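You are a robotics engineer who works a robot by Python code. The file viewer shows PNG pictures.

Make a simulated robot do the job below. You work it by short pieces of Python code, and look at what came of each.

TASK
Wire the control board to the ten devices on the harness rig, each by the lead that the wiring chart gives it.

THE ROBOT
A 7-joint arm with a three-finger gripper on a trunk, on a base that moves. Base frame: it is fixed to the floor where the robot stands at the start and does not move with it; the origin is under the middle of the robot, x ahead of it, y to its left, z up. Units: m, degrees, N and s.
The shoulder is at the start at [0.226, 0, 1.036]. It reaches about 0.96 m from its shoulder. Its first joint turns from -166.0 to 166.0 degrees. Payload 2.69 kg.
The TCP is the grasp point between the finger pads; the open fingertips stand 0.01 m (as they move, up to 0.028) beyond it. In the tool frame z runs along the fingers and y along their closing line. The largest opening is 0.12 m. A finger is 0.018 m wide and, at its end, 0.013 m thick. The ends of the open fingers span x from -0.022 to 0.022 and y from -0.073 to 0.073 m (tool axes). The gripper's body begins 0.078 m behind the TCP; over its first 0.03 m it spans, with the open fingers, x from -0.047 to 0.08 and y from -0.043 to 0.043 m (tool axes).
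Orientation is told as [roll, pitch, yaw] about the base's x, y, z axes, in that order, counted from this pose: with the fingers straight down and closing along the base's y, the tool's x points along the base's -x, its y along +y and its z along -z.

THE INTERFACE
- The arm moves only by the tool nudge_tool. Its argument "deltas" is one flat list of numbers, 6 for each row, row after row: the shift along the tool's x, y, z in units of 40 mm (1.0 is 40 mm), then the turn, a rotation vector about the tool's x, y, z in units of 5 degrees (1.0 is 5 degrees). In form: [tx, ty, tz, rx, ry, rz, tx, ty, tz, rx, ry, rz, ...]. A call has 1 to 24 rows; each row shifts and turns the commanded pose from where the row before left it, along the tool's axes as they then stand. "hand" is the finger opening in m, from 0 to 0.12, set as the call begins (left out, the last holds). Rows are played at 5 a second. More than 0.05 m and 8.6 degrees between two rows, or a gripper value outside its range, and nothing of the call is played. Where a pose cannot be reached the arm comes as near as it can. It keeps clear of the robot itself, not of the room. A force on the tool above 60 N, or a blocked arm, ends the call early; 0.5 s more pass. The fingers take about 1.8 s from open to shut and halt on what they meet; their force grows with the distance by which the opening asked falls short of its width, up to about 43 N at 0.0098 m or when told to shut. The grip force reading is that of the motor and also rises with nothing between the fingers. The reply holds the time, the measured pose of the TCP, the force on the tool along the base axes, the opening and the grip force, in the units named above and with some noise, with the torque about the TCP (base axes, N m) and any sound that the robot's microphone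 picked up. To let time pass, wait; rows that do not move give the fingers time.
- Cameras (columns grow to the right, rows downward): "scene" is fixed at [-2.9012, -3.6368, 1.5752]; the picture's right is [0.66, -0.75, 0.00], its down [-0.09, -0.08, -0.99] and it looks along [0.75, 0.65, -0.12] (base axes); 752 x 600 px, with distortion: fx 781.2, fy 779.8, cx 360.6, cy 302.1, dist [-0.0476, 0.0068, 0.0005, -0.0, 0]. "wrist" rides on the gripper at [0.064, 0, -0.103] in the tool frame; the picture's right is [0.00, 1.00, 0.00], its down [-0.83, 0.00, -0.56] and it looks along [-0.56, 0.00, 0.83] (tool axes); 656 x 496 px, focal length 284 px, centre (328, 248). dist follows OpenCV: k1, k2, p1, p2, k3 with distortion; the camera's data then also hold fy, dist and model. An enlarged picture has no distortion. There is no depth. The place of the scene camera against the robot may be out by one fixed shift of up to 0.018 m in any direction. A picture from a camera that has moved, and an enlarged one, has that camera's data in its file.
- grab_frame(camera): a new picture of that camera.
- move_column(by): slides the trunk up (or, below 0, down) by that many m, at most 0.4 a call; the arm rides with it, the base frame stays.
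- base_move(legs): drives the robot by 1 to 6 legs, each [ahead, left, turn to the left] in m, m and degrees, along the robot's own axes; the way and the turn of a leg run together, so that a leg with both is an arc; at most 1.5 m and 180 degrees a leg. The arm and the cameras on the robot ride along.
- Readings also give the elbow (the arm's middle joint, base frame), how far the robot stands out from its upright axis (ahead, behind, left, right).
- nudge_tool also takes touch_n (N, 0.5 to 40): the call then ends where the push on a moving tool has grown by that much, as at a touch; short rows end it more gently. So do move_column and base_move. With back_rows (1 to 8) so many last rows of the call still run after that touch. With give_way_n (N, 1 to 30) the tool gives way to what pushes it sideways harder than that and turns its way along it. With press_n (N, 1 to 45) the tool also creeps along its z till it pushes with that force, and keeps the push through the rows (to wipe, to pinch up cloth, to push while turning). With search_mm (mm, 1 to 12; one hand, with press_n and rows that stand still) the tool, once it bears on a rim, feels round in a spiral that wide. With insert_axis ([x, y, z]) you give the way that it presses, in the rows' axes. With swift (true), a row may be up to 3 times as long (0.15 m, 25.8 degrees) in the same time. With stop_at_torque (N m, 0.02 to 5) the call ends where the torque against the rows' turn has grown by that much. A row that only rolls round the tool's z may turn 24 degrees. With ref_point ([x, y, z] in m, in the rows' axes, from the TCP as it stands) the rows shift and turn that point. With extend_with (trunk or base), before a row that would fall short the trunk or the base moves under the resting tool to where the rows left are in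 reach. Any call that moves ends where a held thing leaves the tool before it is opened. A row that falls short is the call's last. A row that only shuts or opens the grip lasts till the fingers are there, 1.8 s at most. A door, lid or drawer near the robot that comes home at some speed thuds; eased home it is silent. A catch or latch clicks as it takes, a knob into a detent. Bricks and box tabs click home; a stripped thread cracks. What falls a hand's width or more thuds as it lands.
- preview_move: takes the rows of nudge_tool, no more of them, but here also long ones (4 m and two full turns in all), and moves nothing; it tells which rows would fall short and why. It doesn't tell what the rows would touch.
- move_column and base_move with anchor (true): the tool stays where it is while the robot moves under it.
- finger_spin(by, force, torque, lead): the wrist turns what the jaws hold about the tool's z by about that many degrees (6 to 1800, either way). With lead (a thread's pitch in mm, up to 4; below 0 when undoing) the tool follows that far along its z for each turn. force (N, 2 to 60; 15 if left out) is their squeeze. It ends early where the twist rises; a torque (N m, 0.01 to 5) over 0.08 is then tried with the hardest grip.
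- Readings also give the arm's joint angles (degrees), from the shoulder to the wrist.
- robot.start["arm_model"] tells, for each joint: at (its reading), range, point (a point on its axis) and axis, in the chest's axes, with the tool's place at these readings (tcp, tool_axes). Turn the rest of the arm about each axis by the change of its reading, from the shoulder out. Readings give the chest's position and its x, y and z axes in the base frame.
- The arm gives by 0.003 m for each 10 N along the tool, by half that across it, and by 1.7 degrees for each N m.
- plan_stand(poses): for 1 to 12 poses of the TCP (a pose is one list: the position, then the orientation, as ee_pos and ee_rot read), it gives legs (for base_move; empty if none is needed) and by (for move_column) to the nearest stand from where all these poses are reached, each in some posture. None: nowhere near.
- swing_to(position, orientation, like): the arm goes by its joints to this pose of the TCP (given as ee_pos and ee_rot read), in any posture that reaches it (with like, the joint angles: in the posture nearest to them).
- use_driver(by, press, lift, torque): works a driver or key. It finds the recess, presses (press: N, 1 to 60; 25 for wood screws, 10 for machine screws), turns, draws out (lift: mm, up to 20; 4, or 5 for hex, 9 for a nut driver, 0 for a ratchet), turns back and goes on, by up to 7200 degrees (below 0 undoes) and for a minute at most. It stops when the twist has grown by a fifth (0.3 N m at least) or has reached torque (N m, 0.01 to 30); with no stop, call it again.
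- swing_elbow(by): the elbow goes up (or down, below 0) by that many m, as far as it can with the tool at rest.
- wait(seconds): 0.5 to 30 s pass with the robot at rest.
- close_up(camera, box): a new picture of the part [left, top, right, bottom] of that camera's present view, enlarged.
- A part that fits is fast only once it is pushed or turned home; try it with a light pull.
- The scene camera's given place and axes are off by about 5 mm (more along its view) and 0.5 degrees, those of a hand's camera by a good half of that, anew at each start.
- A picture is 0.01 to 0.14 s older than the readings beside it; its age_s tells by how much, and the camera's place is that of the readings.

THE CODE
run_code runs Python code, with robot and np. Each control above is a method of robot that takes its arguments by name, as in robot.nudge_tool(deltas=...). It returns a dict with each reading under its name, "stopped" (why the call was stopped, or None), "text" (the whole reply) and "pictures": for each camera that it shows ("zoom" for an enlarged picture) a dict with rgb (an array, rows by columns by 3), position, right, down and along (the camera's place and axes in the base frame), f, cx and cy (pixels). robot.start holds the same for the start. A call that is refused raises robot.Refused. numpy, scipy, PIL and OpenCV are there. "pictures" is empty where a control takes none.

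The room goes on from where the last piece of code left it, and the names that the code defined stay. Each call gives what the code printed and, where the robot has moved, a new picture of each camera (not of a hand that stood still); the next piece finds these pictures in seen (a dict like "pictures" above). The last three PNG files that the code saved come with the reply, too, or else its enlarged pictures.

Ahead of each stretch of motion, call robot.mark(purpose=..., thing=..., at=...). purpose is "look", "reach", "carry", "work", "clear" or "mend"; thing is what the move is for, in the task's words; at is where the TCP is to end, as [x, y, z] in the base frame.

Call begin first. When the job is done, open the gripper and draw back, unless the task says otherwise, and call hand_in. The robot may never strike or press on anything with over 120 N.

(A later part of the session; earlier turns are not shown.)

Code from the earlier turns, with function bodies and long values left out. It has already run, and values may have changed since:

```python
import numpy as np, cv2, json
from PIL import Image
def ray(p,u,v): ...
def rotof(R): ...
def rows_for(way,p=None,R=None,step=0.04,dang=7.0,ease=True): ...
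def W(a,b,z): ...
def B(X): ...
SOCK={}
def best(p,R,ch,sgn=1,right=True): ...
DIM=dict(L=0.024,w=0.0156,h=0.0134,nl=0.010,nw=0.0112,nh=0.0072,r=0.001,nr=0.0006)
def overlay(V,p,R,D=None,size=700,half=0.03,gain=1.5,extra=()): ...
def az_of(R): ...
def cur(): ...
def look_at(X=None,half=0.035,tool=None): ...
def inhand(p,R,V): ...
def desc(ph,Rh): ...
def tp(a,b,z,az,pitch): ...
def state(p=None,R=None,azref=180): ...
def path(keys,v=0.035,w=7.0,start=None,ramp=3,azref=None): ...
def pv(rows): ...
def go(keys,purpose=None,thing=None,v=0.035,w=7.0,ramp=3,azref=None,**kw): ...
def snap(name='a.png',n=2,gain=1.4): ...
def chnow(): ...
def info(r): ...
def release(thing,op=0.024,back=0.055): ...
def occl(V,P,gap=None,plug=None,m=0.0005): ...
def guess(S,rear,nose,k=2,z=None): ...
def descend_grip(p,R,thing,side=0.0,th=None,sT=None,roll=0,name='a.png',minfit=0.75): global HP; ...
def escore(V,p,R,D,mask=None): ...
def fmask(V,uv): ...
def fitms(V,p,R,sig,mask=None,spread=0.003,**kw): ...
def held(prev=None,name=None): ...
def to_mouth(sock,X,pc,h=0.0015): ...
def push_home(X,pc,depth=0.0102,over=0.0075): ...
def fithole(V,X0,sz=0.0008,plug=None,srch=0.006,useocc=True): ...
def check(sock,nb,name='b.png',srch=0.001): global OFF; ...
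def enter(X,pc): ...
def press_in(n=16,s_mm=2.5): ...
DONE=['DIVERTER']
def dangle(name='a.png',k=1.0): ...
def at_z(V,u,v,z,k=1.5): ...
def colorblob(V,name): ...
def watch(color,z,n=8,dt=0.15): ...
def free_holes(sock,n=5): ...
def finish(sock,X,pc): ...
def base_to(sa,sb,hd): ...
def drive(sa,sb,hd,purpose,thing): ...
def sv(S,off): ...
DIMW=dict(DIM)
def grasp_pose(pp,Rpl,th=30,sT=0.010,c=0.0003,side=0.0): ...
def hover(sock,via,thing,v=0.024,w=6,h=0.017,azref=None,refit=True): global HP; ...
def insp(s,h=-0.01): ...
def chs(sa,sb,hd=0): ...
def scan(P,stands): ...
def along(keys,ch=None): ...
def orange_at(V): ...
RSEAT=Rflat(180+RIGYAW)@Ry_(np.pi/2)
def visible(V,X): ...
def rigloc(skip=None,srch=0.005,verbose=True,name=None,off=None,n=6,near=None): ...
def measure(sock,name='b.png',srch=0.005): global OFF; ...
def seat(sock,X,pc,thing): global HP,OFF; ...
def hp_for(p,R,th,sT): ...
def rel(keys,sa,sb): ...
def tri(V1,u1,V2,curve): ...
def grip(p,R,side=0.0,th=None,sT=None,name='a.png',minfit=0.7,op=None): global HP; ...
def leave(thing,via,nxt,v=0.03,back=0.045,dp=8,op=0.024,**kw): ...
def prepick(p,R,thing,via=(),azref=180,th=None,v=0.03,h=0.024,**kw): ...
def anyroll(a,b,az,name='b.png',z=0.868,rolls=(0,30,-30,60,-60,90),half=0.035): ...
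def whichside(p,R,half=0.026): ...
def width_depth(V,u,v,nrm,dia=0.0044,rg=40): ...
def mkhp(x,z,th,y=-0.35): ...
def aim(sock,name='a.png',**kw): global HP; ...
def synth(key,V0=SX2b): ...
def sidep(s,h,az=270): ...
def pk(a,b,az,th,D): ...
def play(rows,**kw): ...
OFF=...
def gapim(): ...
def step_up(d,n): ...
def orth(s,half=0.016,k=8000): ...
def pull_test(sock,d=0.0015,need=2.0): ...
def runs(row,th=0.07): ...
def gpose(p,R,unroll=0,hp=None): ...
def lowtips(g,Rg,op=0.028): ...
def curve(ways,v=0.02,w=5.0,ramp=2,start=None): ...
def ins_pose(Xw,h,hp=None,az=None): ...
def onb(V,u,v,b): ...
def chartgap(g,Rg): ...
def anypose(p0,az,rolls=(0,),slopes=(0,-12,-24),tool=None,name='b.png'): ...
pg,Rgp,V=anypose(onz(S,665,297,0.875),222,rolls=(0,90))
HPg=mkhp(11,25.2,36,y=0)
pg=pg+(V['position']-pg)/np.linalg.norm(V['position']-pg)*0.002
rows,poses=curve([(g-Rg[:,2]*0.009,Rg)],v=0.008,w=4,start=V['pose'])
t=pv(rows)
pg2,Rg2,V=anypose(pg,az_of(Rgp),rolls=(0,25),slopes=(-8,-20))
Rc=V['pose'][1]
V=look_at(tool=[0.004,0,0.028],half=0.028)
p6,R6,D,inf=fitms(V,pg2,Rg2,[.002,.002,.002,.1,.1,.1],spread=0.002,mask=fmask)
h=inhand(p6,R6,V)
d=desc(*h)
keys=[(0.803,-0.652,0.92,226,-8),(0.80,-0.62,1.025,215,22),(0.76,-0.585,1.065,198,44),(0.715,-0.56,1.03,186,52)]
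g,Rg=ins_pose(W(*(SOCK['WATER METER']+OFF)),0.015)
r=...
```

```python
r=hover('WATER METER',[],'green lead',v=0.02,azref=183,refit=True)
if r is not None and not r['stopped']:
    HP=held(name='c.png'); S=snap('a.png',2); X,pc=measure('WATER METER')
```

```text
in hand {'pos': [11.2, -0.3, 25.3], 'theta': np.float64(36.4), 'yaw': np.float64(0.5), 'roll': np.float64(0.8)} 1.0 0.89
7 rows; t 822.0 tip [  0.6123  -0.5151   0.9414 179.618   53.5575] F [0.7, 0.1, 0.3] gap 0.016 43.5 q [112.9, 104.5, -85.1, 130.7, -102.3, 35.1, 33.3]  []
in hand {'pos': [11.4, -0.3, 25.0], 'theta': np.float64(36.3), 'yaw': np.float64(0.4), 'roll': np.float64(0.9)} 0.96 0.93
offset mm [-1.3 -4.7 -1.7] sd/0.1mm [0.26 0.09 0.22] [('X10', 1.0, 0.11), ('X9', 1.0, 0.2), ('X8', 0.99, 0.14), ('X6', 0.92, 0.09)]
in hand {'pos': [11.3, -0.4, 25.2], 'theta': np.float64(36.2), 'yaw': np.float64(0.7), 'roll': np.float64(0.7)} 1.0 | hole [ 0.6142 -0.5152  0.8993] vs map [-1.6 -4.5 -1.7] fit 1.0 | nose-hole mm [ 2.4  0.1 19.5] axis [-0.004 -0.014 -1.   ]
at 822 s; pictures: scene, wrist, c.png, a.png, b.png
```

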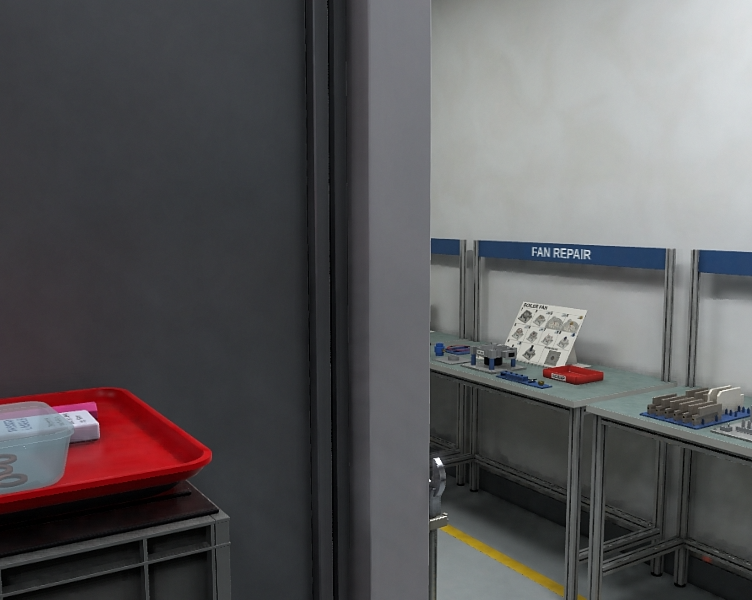

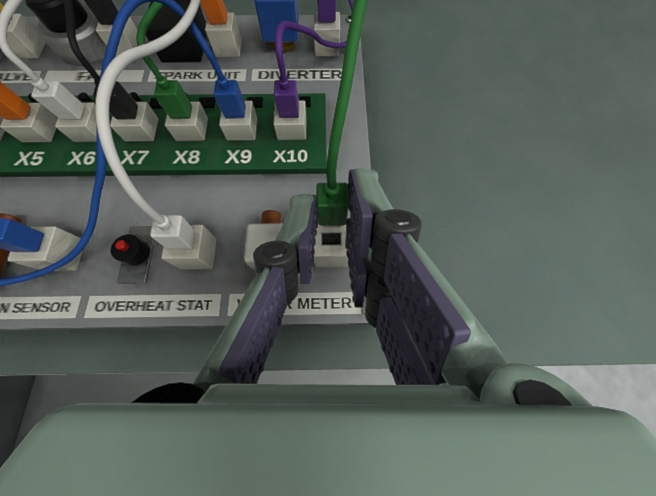

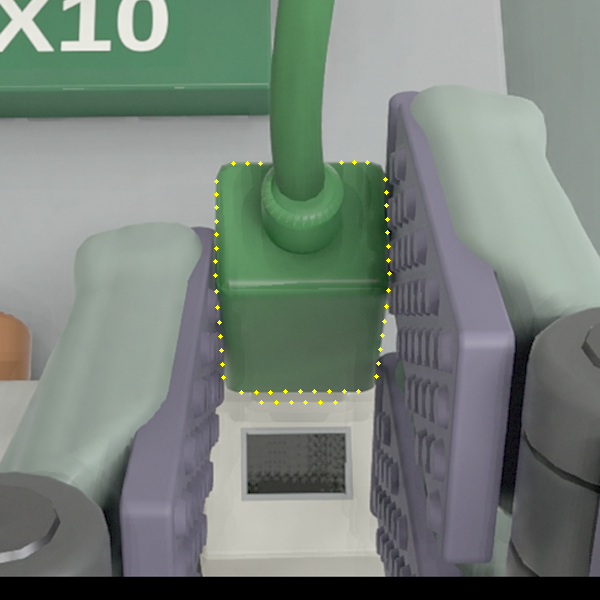

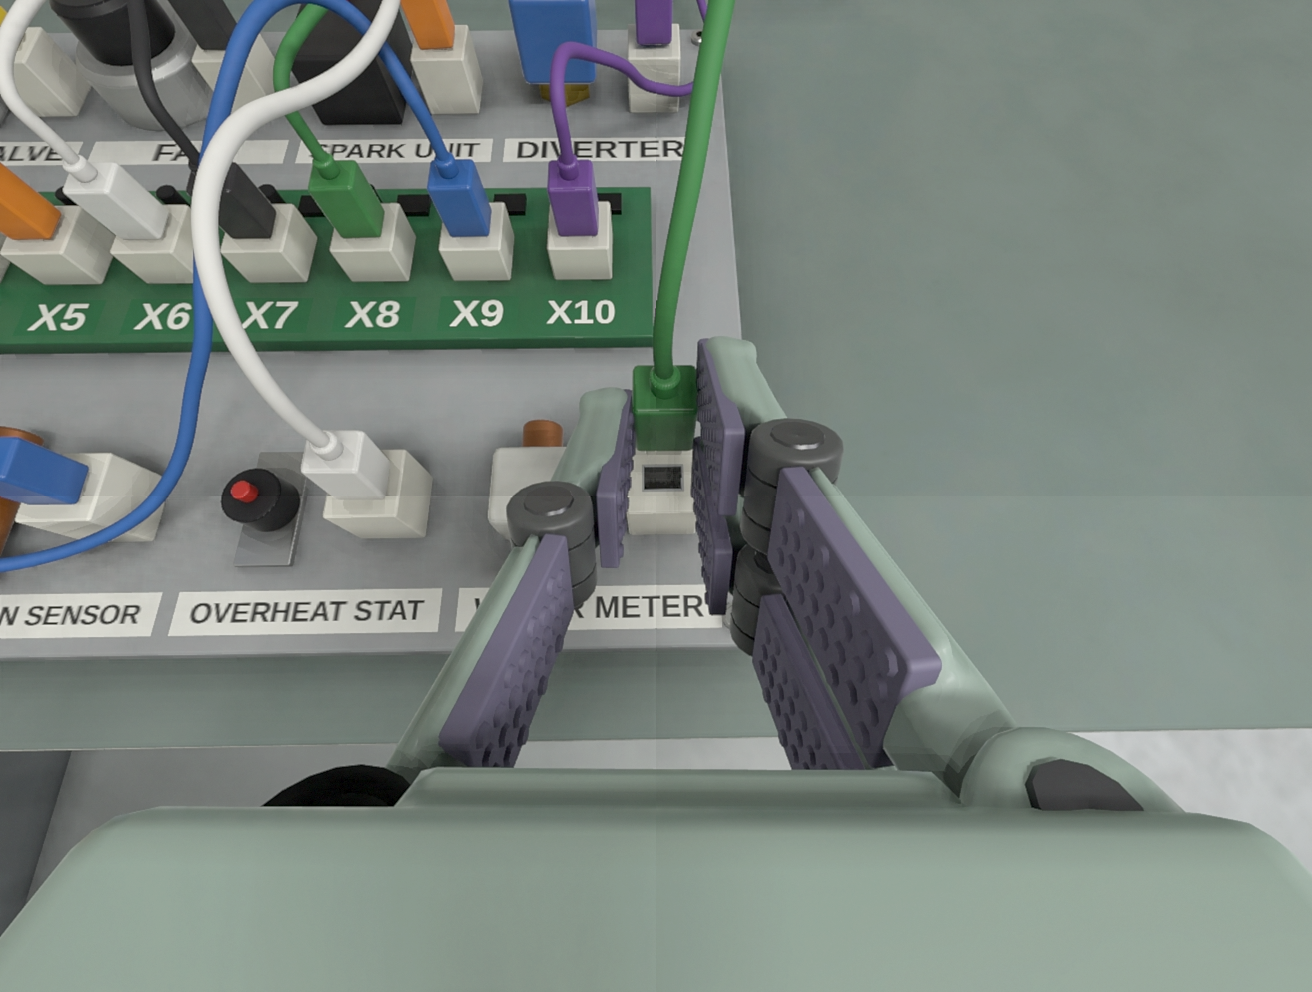

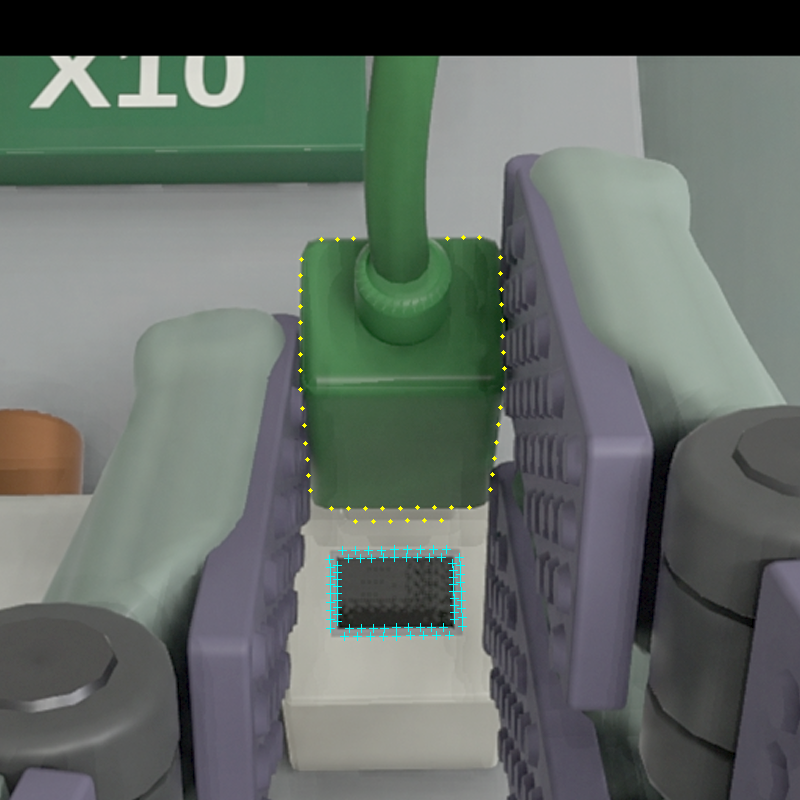

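```python
ok=seat('WATER METER',X,pc,'green lead'); print(ok,len(DONE),state())
```

```text
offset mm [-1.9 -3.1 -3.5] sd/0.1mm [0.19 0.08 0.16] [('OVERHEAT STAT', 0.88, 0.94), ('X10', 1.0, 0.43), ('X9', 1.0, 0.36), ('X8', 0.99, 0.16), ('X7', 0.91, 0.37), ('X6', 0.82, 0.51)]
in hand {'pos': [11.2, -0.4, 25.5], 'theta': np.float64(36.1), 'yaw': np.float64(0.8), 'roll': np.float64(0.7)} 1.0 | hole [ 0.6129 -0.5135  0.8975] vs map [-2.9 -2.8 -3.5] fit 0.58 | nose-hole mm [0.9 0.2 5.7] axis [ 0.004  0.001 -1.   ]
mouth F [1.4, -0.2, 0.9] 
({'time_s': 828.2, 'wrist_force': [-1.8, 1.8, 3.0], 'mean force': [-0.5, -0.36, 6.88], 'moment': [0.03, 0.01, -0.02], 'finger_gap': 0.016, 'grip_force': 43.1, 'stopped': 'stopped in row 3: it sank and bears again, or is held from two sides; the commanded pose is now the measured one'}, ['the tool went since the first touch: [-0.0009, 0.0003, -0.0079]', 'heard: snap', 'stopped in row 3: it sank and bears again, or is held from two sides; the commanded pose is now the measured one']) moved [ -1.1  -0.8 -12.1]
pull: force [-1.35, 0.87, 3.05] gap 0.016 []
pull: force [0.33, 0.51, -2.04] gap 0.016 []
SEATED WATER METER
True 20 [  0.60829749  -0.51322976   0.91160331 179.32758362  55.66315047]
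at 830 s; pictures: scene, wrist, b.png, c.png
```

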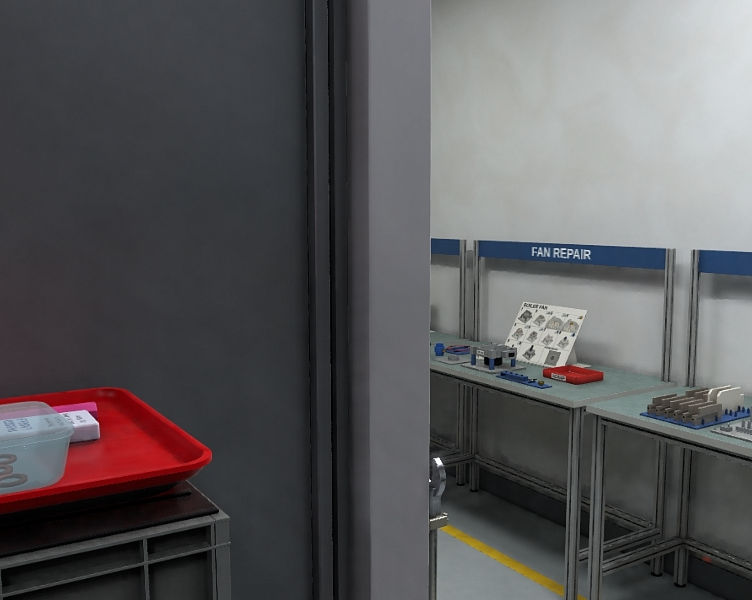

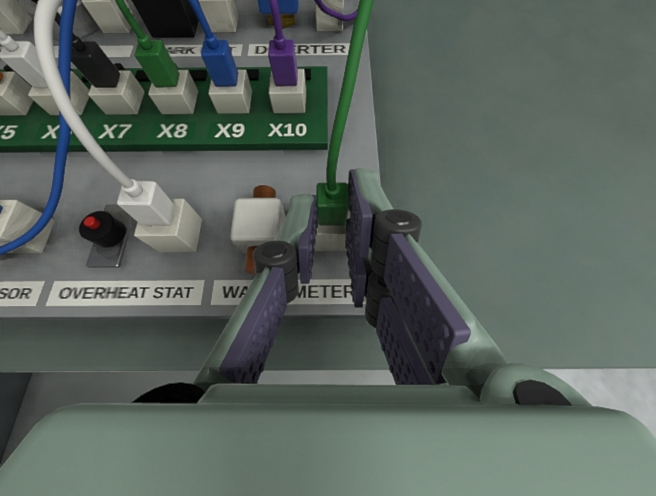

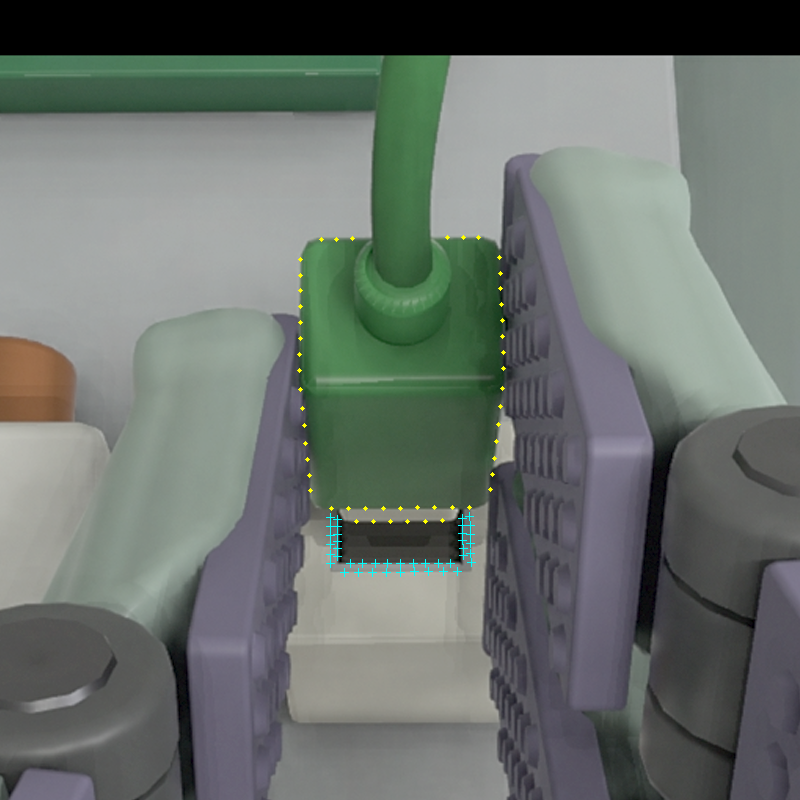

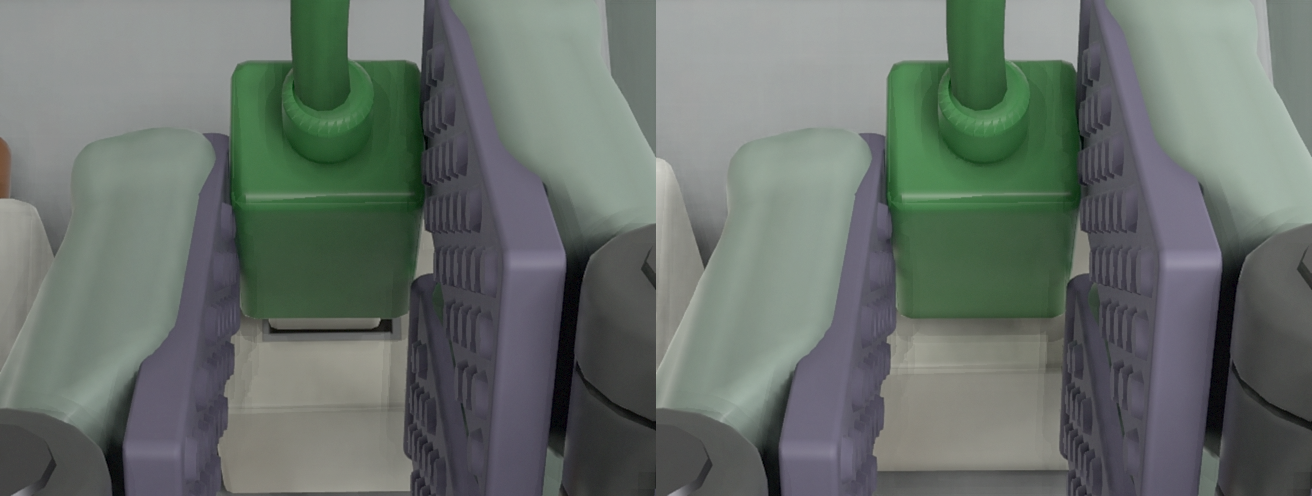

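```python
p,R=cur(); k0=state(p-R[:,2]*0.04+[0,0,0.006],R,180)
keys=[tuple(k0),(0.525,-0.51,0.975,195,58),(0.475,-0.485,1.0,208,62)]
along(keys); t=pv(path(keys,0.03,6,azref=180)[0]); print(t)
if t.startswith('every'):
    release('green lead',op=0.025)
    rows,poses=path(keys,0.03,6,azref=180); robot.mark(purpose='clear',thing='green lead',at=poses[-1][0].round(4).tolist())
    r=play(rows[:4]); r=play(rows[4:],hand=0.11); print(info(r),state(),r['joint angles'])
    S=snap('a.png',3)
```

```text
(np.float64(0.5752670157563404), np.float64(-0.5134539536580883), np.float64(0.9401629641351055), np.float64(179.32758361747887), np.float64(55.663150473847416)) 11 [121, 99, -84, 136, -103, 36, 29]
(0.525, -0.51, 0.975, 195, 58) 16 [129, 93, -77, 131, -64, 41, -18]
(0.475, -0.485, 1.0, 208, 62) 18 [136, 95, -77, 129, -37, 48, -48]
every row is in reach
({'time_s': 834.3, 'wrist_force': [1.2, -0.1, 0.3], 'moment': [0.01, 0.0, -0.02], 'finger_gap': 0.1096, 'grip_force': 0.1}, []) [  0.47311981  -0.48695808   0.99853014 208.32195822  62.29184639] [118.5, 57.8, -52.1, 129.7, -69.2, 80.3, -20.7]
at 834 s; pictures: scene, wrist, a.png
```

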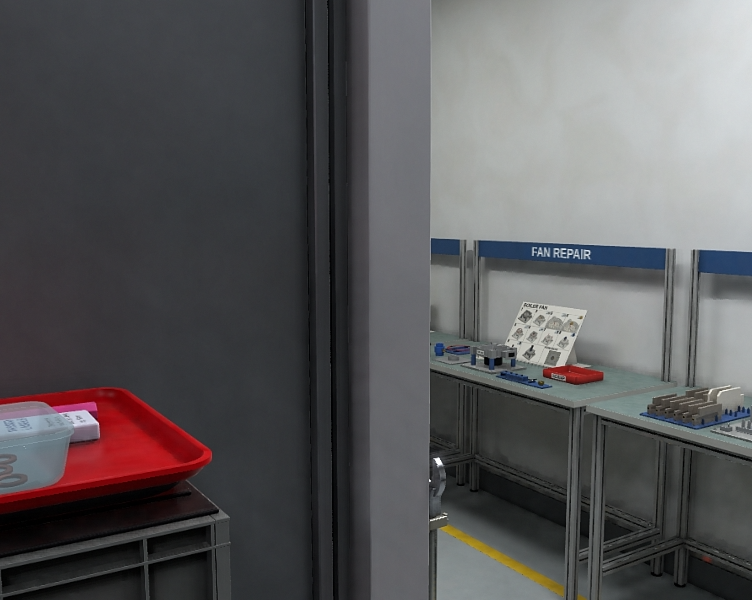

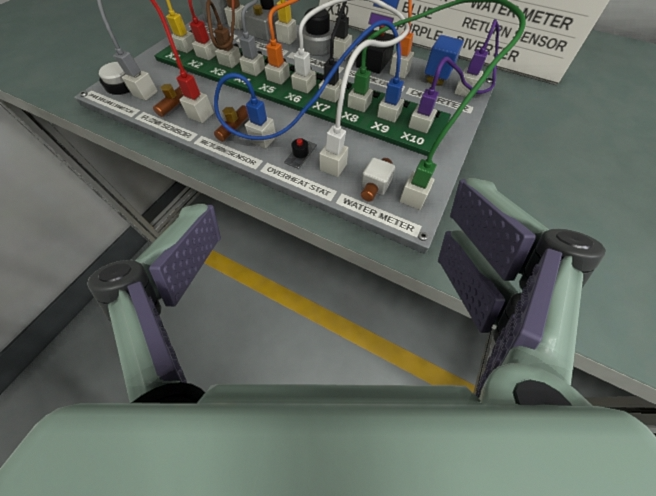

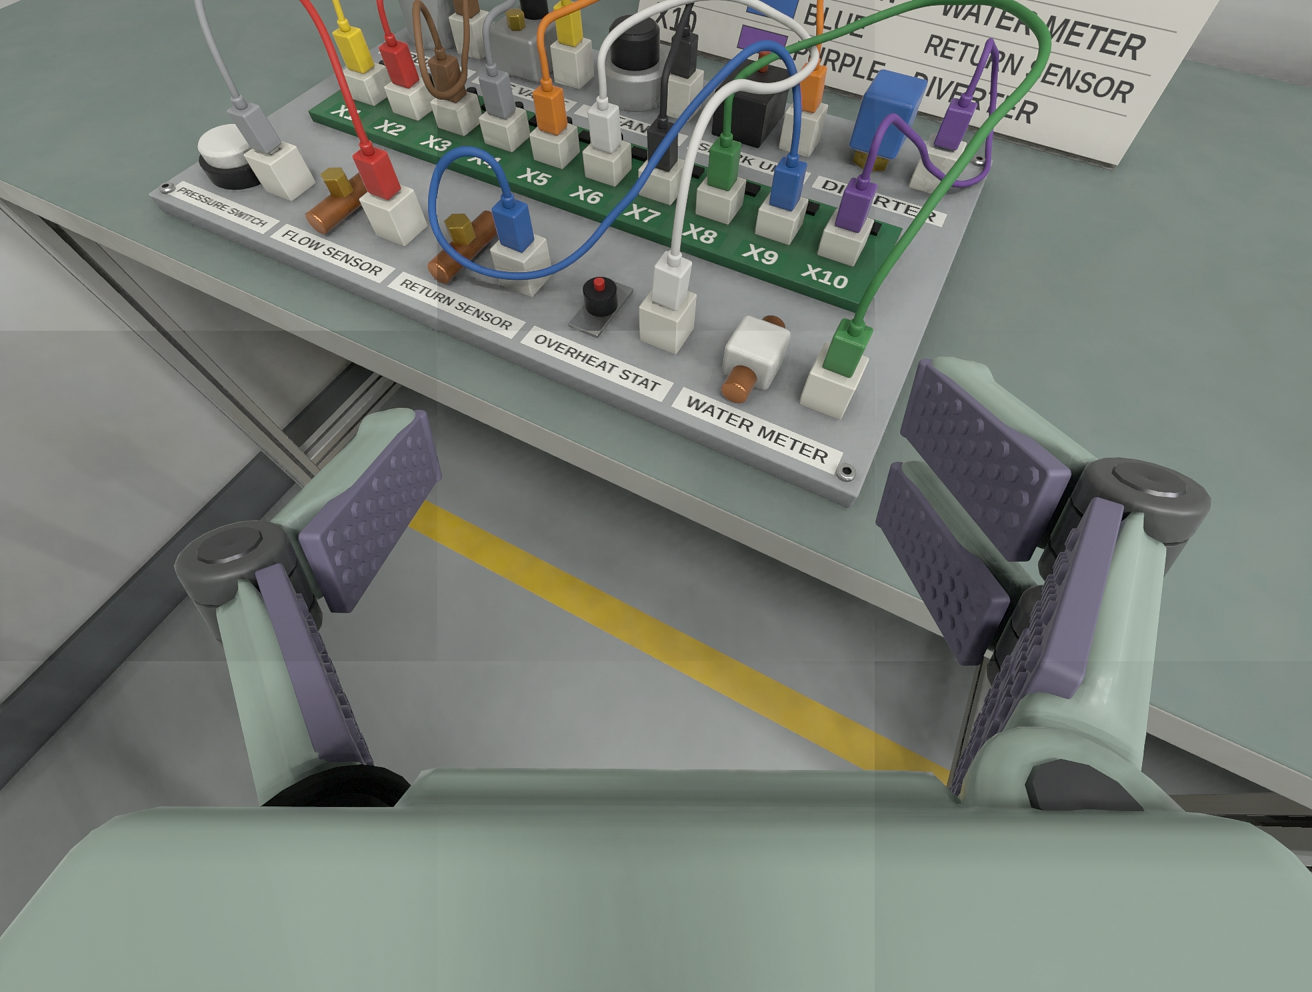

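```python
from PIL import ImageDraw
def tile(s,size=320,half=0.019):
    X0=W(*(SOCK[s]+OFF))+[0,0,0.003]; V=look_at(X0,half*1.3)
    d=X0-V['position']; d/=np.linalg.norm(d); rt=np.cross(d,[0,0,1.]); rt/=np.linalg.norm(rt); dn=np.cross(d,rt)
    u,v=np.meshgrid(np.linspace(-half,half,size),np.linspace(-half,half,size)); P=X0+u[...,None]*rt+v[...,None]*dn-V['position']
    z=P@V['along']; im=cv2.remap(V['rgb'],(V['cx']+V['f']*(P@V['right'])/z).astype(np.float32),(V['cy']+V['f']*(P@V['down'])/z).astype(np.float32),cv2.INTER_CUBIC)
    im=Image.fromarray(np.clip(im*1.4,0,255).astype(np.uint8)); ImageDraw.Draw(im).text((4,4),'%s  %d deg'%(s,np.degrees(np.arcsin(-d[2]))),fill=(255,0,255)); return np.array(im)
L1=['X%d'%i for i in range(1,11)]; L2=['PUMP','GAS VALVE','FAN','SPARK UNIT','DIVERTER','PRESSURE SWITCH','FLOW SENSOR','RETURN SENSOR','OVERHEAT STAT','WATER METER']
for L,nm in ((L1,'a.png'),(L2,'b.png')):
    T=[tile(s) for s in L]; Image.fromarray(np.vstack([np.hstack(T[:5]),np.hstack(T[5:])])).save(nm)
```

```text
at 834 s; pictures: a.png, b.png
```

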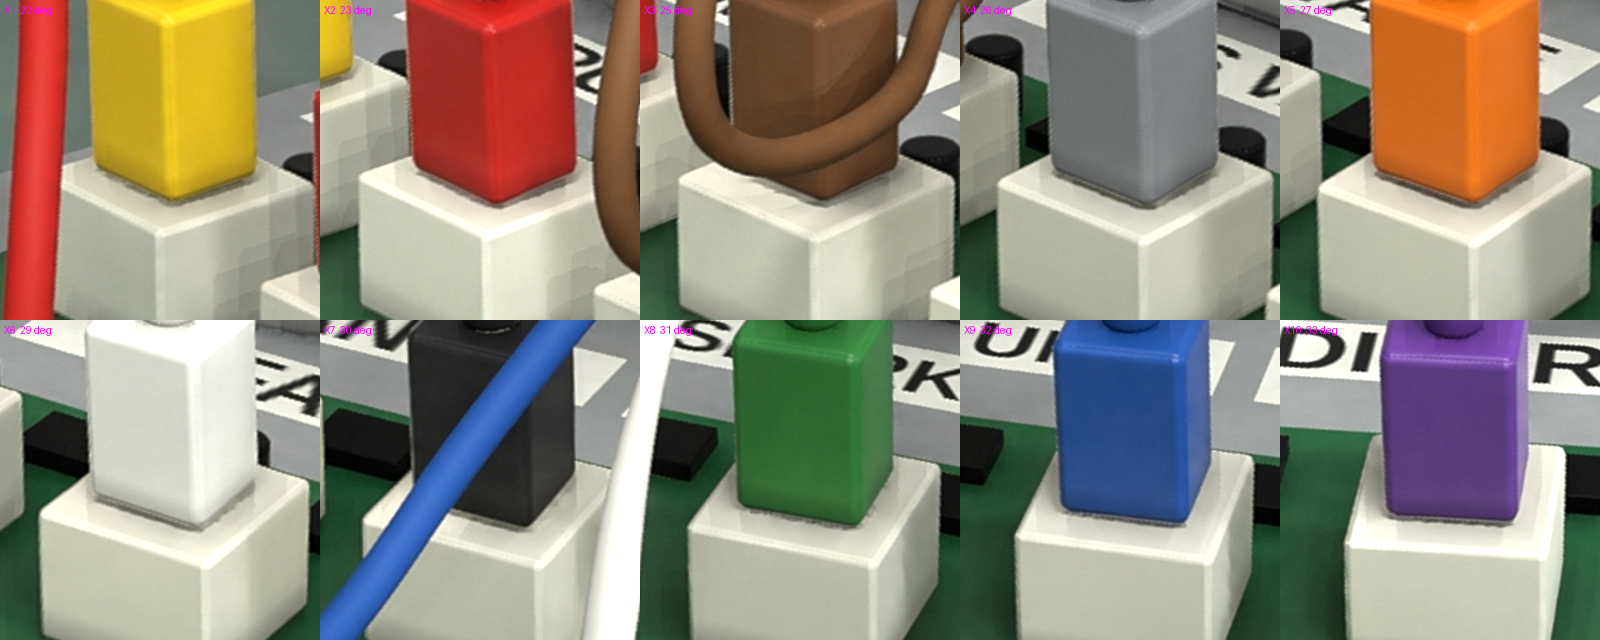

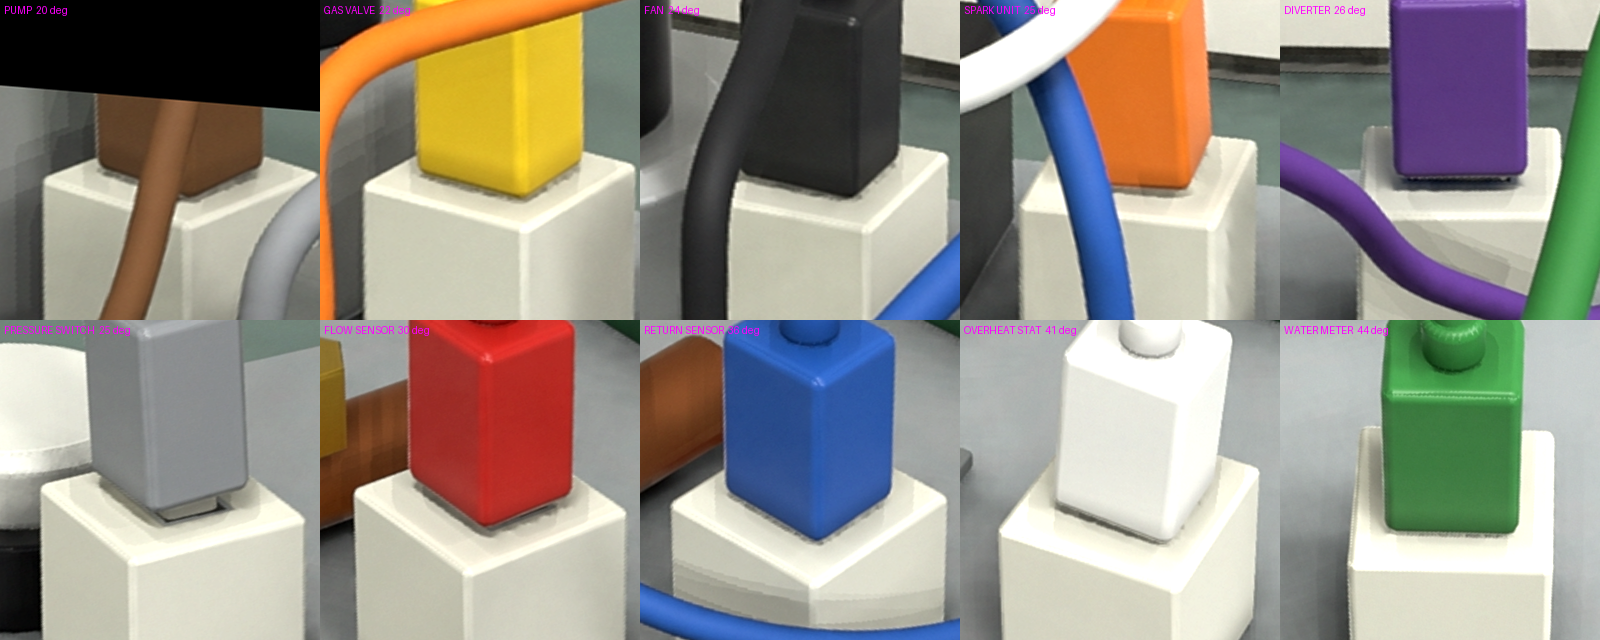

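```python
T=[tile(s,480,0.015) for s in ['PRESSURE SWITCH','FLOW SENSOR','X4','DIVERTER','OVERHEAT STAT','X10']]
Image.fromarray(np.vstack([np.hstack(T[:3]),np.hstack(T[3:])])).save('a.png')
for s in SOCK:
    X0=W(*(SOCK[s]+OFF))
    try:
        V=look_at(X0+[0,0,0.012],0.028); p,R,D,inf=fitms(V,X0+[0,0,DIMW['L']],RSEAT,[.003,.003,.003,.06,.06,.06],spread=0.003,D=dict(DIMW,nl=0.0001),mask=fmask)
        d=(p-V['position']); d/=np.linalg.norm(d); e=p+R[:,0]*DIMW['L']-X0; e=e-d*(e[:2]@d[:2])/(d[:2]@d[:2])
        print(s,'base above nominal %.1f'%(1000*e[2]),'side',(1000*B(e))[:2].round(1),'tilt',np.degrees(np.arccos(-R[2,0])).round(1),round(inf['inl'],2),round(inf['score'],2))
    except Exception as ex: print(s,ex)
```

```text
X1 base above nominal 1.6 side [ 1.5 -1.1] tilt 1.7 1.0 1.0
X2 base above nominal 1.5 side [ 1.4 -1.2] tilt 2.5 1.0 1.0
X3 base above nominal 1.8 side [ 1.2 -1.2] tilt 0.7 0.95 0.88
X4 base above nominal 0.9 side [ 1.2 -1.3] tilt 3.9 0.85 0.89
X5 base above nominal 2.0 side [ 1.2 -1.5] tilt 1.4 1.0 1.0
X6 base above nominal 2.2 side [ 1.  -1.6] tilt 2.7 0.81 0.95
X7 base above nominal 1.6 side [ 0.8 -1.6] tilt 1.7 0.91 0.92
X8 base above nominal 1.4 side [ 0.7 -1.8] tilt 1.1 0.95 0.97
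X9 base above nominal 1.0 side [ 0.5 -2. ] tilt 1.9 0.84 1.0
X10 base above nominal 1.6 side [ 0.3 -2.3] tilt 1.6 1.0 1.0
PUMP base above nominal -2.4 side [ 1.6 -1.7] tilt 0.1 0.86 0.49
GAS VALVE base above nominal 2.1 side [ 1.5 -2.1] tilt 1.4 0.98 0.91
FAN base above nominal 1.6 side [ 1.  -2.1] tilt 1.2 0.83 0.79
SPARK UNIT base above nominal 2.7 side [ 0.5 -2.1] tilt 4.1 0.89 0.87
DIVERTER base above nominal 1.9 side [ 0.1 -2.6] tilt 1.0 0.98 0.93
PRESSURE SWITCH base above nominal 0.9 side [ 1.2 -0.6] tilt 2.6 0.95 0.75
FLOW SENSOR base above nominal 2.0 side [ 1.1 -0.8] tilt 0.4 0.98 1.0
RETURN SENSOR base above nominal 0.9 side [ 0.7 -0.7] tilt 0.8 0.98 1.0
OVERHEAT STAT base above nominal 0.8 side [ 0.8 -1.7] tilt 4.5 1.0 0.9
WATER METER base above nominal 0.4 side [ 0.1 -1.8] tilt 0.5 1.0 1.0
at 834 s; pictures: a.png
```

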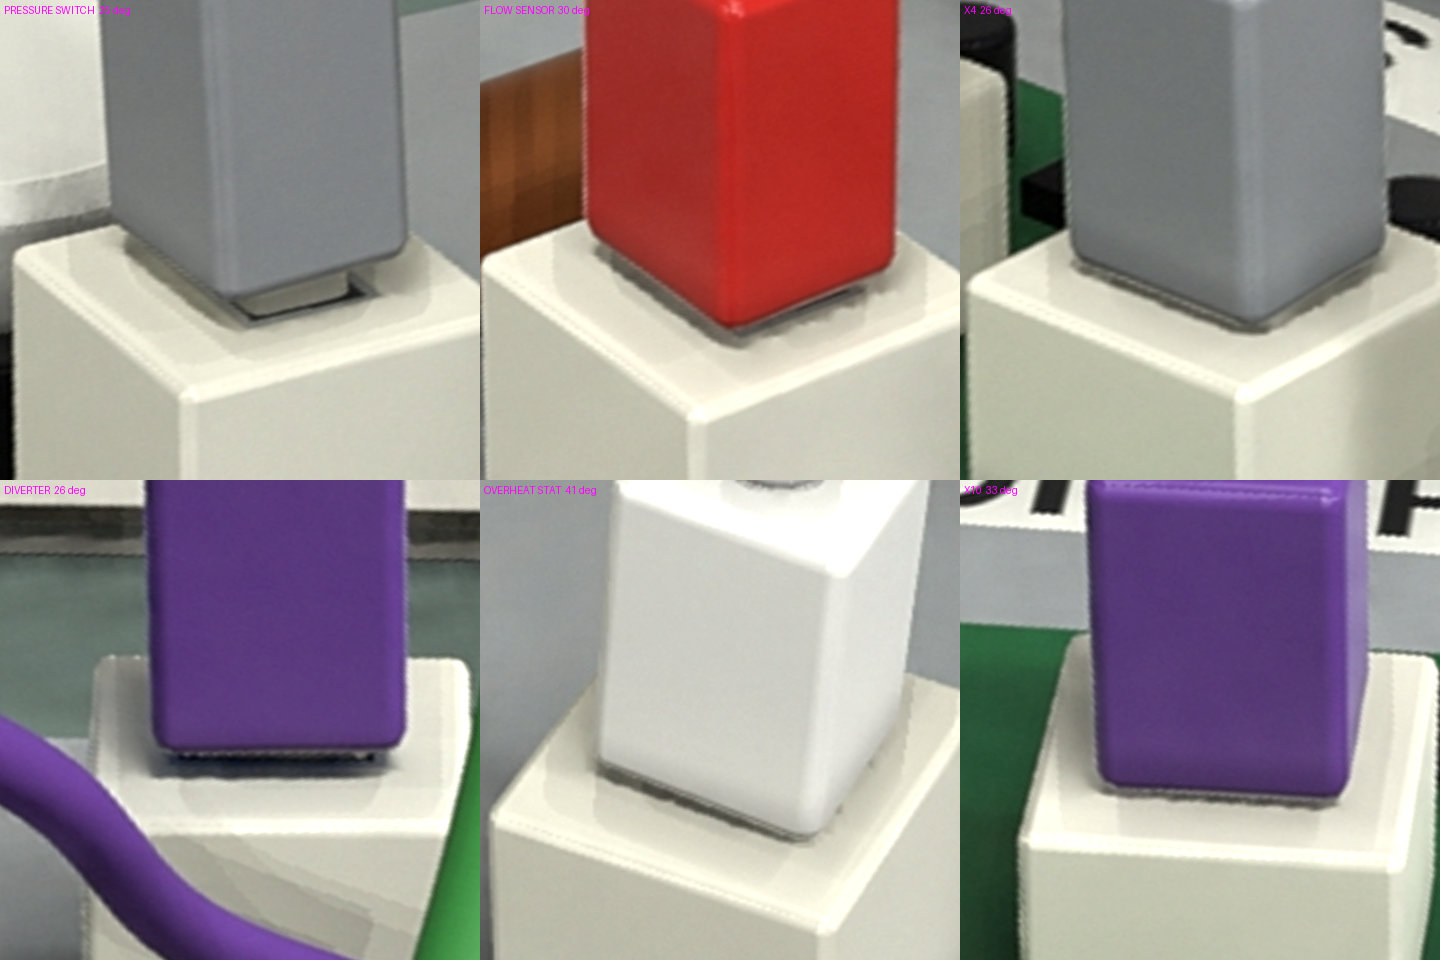

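```python
Sd=snap('a.png',2); ims=[]
def cabledepth(u,v,col='g',dia=0.00415):
    d=ray(Sd,u,v); d/=np.linalg.norm(d); X0=Sd['position']+d*0.3; V=look_at(X0,0.02)
    rt=np.cross(d,[0,0,1.]); rt/=np.linalg.norm(rt); dn=np.cross(d,rt); half=0.012; size=200
    uu,vv=np.meshgrid(np.linspace(-half,half,size),np.linspace(-half,half,size)); P=X0+uu[...,None]*rt+vv[...,None]*dn-V['position']
    z=P@V['along']; im=cv2.remap(V['rgb'],(V['cx']+V['f']*(P@V['right'])/z).astype(np.float32),(V['cy']+V['f']*(P@V['down'])/z).astype(np.float32),cv2.INTER_CUBIC); ims.append(im)
    f=im.astype(float); m=((f[...,1]-(f[...,0]+f[...,2])/2)/(f.sum(2)+20)>0.1).astype(np.uint8); dt=cv2.distanceTransform(m,cv2.DIST_L2,5)[40:-40,40:-40]
    wpx=2*np.percentile(dt[dt>=cv2.dilate(dt,np.ones((5,5)))-1e-3][dt[dt>=cv2.dilate(dt,np.ones((5,5)))-1e-3]>3],50)-1; dist=0.3*dia/(wpx*2*half/size)
    return B(Sd['position']+d*dist).round(3),round(wpx,1)
for u,v in [(868,300),(905,238),(960,165),(1010,110),(1043,60),(1030,18),(900,17),(830,35)]:
    try: print((u,v),cabledepth(u,v))
    except Exception as e: print((u,v),e)
Image.fromarray(np.hstack(ims)).save('b.png')
HPr=mkhp(10.6,27.5,34); HPs=mkhp(10.6,27.0,37)
P={'PRf':ins_pose(W(*(SOCK['PRESSURE SWITCH']+OFF)),-0.009,HPr,180),'PRf-':ins_pose(W(*(SOCK['PRESSURE SWITCH']+OFF))+W(-0.03,0,0.02),-0.009,HPr,180),'DIs':ins_pose(W(*(SOCK['DIVERTER']+OFF)),-0.009,HPs,270),'DIs-':ins_pose(W(*(SOCK['DIVERTER']+OFF))+W(0,-0.05,0.04),-0.009,HPs,270),'DIf':ins_pose(W(*(SOCK['DIVERTER']+OFF)),-0.009,HPr,180)}
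for st in [(0.153,-0.253),(0.08,-0.25),(0.13,0.05),(0.1,0.0),(0.28,-0.35),(0.25,-0.45),(0.2,-0.5)]:
    ch=chs(*st); print(st,{k:round(float(best(p,R,ch)[0])) for k,(p,R) in P.items()})
```

```text
(868, 300) (array([ 0.465, -0.522,  1.061]), np.float32(115.0))
(905, 238) (array([ 0.622, -0.519,  0.967]), np.float32(38.2))
(960, 165) (array([ 0.644, -0.526,  0.987]), np.float32(37.0))
(1010, 110) (array([ 0.677, -0.534,  0.995]), np.float32(33.8))
(1043, 60) (array([ 0.69 , -0.537,  1.008]), np.float32(33.0))
(1030, 18) (array([ 0.73 , -0.526,  1.005]), np.float32(29.4))
(900, 17) (array([ 0.815, -0.46 ,  0.964]), np.float32(23.0))
(830, 35) (array([ 0.804, -0.425,  0.953]), np.float32(23.0))
(0.153, -0.253) {'PRf': -1, 'PRf-': -99, 'DIs': -99, 'DIs-': -99, 'DIf': 41}
(0.08, -0.25) {'PRf': 10, 'PRf-': 5, 'DIs': -99, 'DIs-': -99, 'DIf': 40}
(0.13, 0.05) {'PRf': 7, 'PRf-': 3, 'DIs': -99, 'DIs-': -99, 'DIf': -99}
(0.1, 0.0) {'PRf': 7, 'PRf-': 3, 'DIs': -99, 'DIs-': -99, 'DIf': 19}
(0.28, -0.35) {'PRf': -99, 'PRf-': -99, 'DIs': 18, 'DIs-': 10, 'DIf': 16}
(0.25, -0.45) {'PRf': 1, 'PRf-': -1, 'DIs': 24, 'DIs-': 19, 'DIf': 16}
(0.2, -0.5) {'PRf': 6, 'PRf-': 3, 'DIs': 25, 'DIs-': 19, 'DIf': 24}
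at 834 s; pictures: a.png, b.png
```

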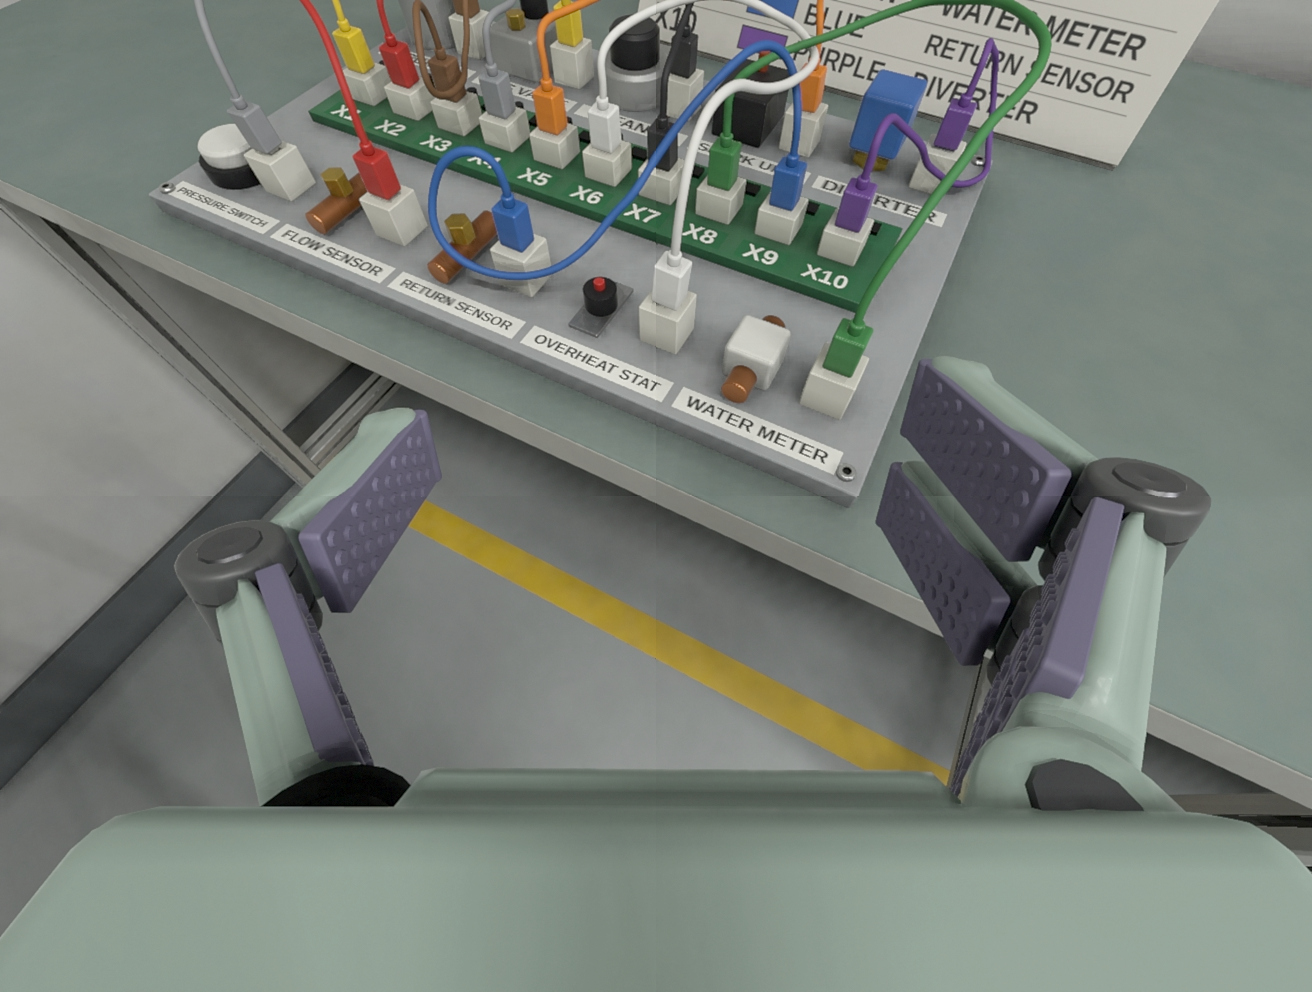

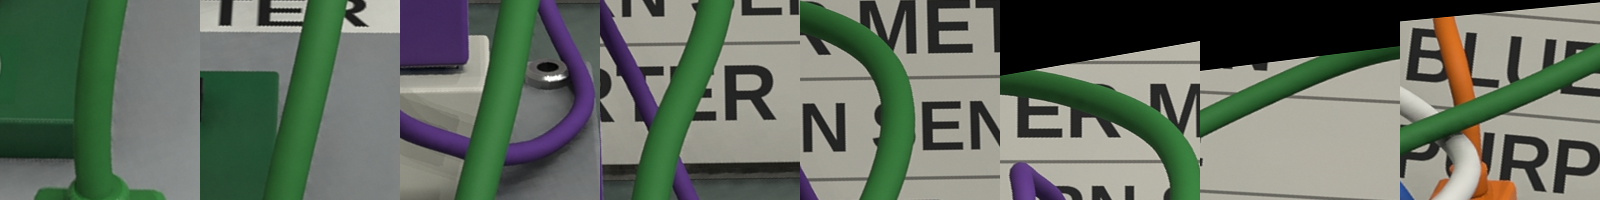

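```python
AZ=270
gD,RD=ins_pose(W(*(SOCK['DIVERTER']+OFF)),-0.008,HPs,270); kb=state(gD-RD[:,2]*0.035+[0,0,0.002],RD,270); print(kb)
keys=[(0.70,-0.665,1.005,238,58),(0.81,-0.615,0.985,266,54),tuple(kb)]
ch=chs(0.26,-0.42); along([(0.58,-0.654,1.0,208,62)]+keys,ch); print([chartgap(*tp(*k_))[0] for k_ in keys],chartgap(gD,RD))
r=drive(0.26,-0.42,0,'mend','purple lead at DIVERTER')
r=go(keys,'mend','purple lead at DIVERTER',v=0.03,w=6,azref=210,hand=0.024)
S=snap('a.png',2)
```

```text
[  0.82911426  -0.54402774   0.93684803 270.9         53.        ]
(0.58, -0.654, 1.0, 208, 62) 18 [137, 95, -77, 129, -36, 48, -49]
(0.7, -0.665, 1.005, 238, 58) 30 [96, 83, -67, 92, -46, 83, -57]
(0.81, -0.615, 0.985, 266, 54) 14 [63, 99, -88, 51, -30, 100, -89]
(np.float64(0.8291142605395336), np.float64(-0.5440277396006789), np.float64(0.9368480293017729), np.float64(270.9), np.float64(53.000000000000014)) 20 [59, 93, -85, 57, -37, 95, -87]
[0.343, 0.184, 0.111] (0.098, array([ 0.873, -0.628,  0.94 ]))
base [-0.1032, -0.4106, -18.1] t 837.0 shoulder [ 0.257 -0.421  1.033] tip [  0.581   -0.6526   0.9975 208.1324  62.2998] 
15 rows; t 840.3 tip [  0.8318  -0.5418   0.9375 271.1384  52.9495] F [0.1, 0.4, -0.1] gap 0.0236 0.0 q [54.9, 81.3, -60.9, 57.2, -58.7, 104.7, -77.4]  []
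at 840 s; pictures: scene, wrist, a.png
```

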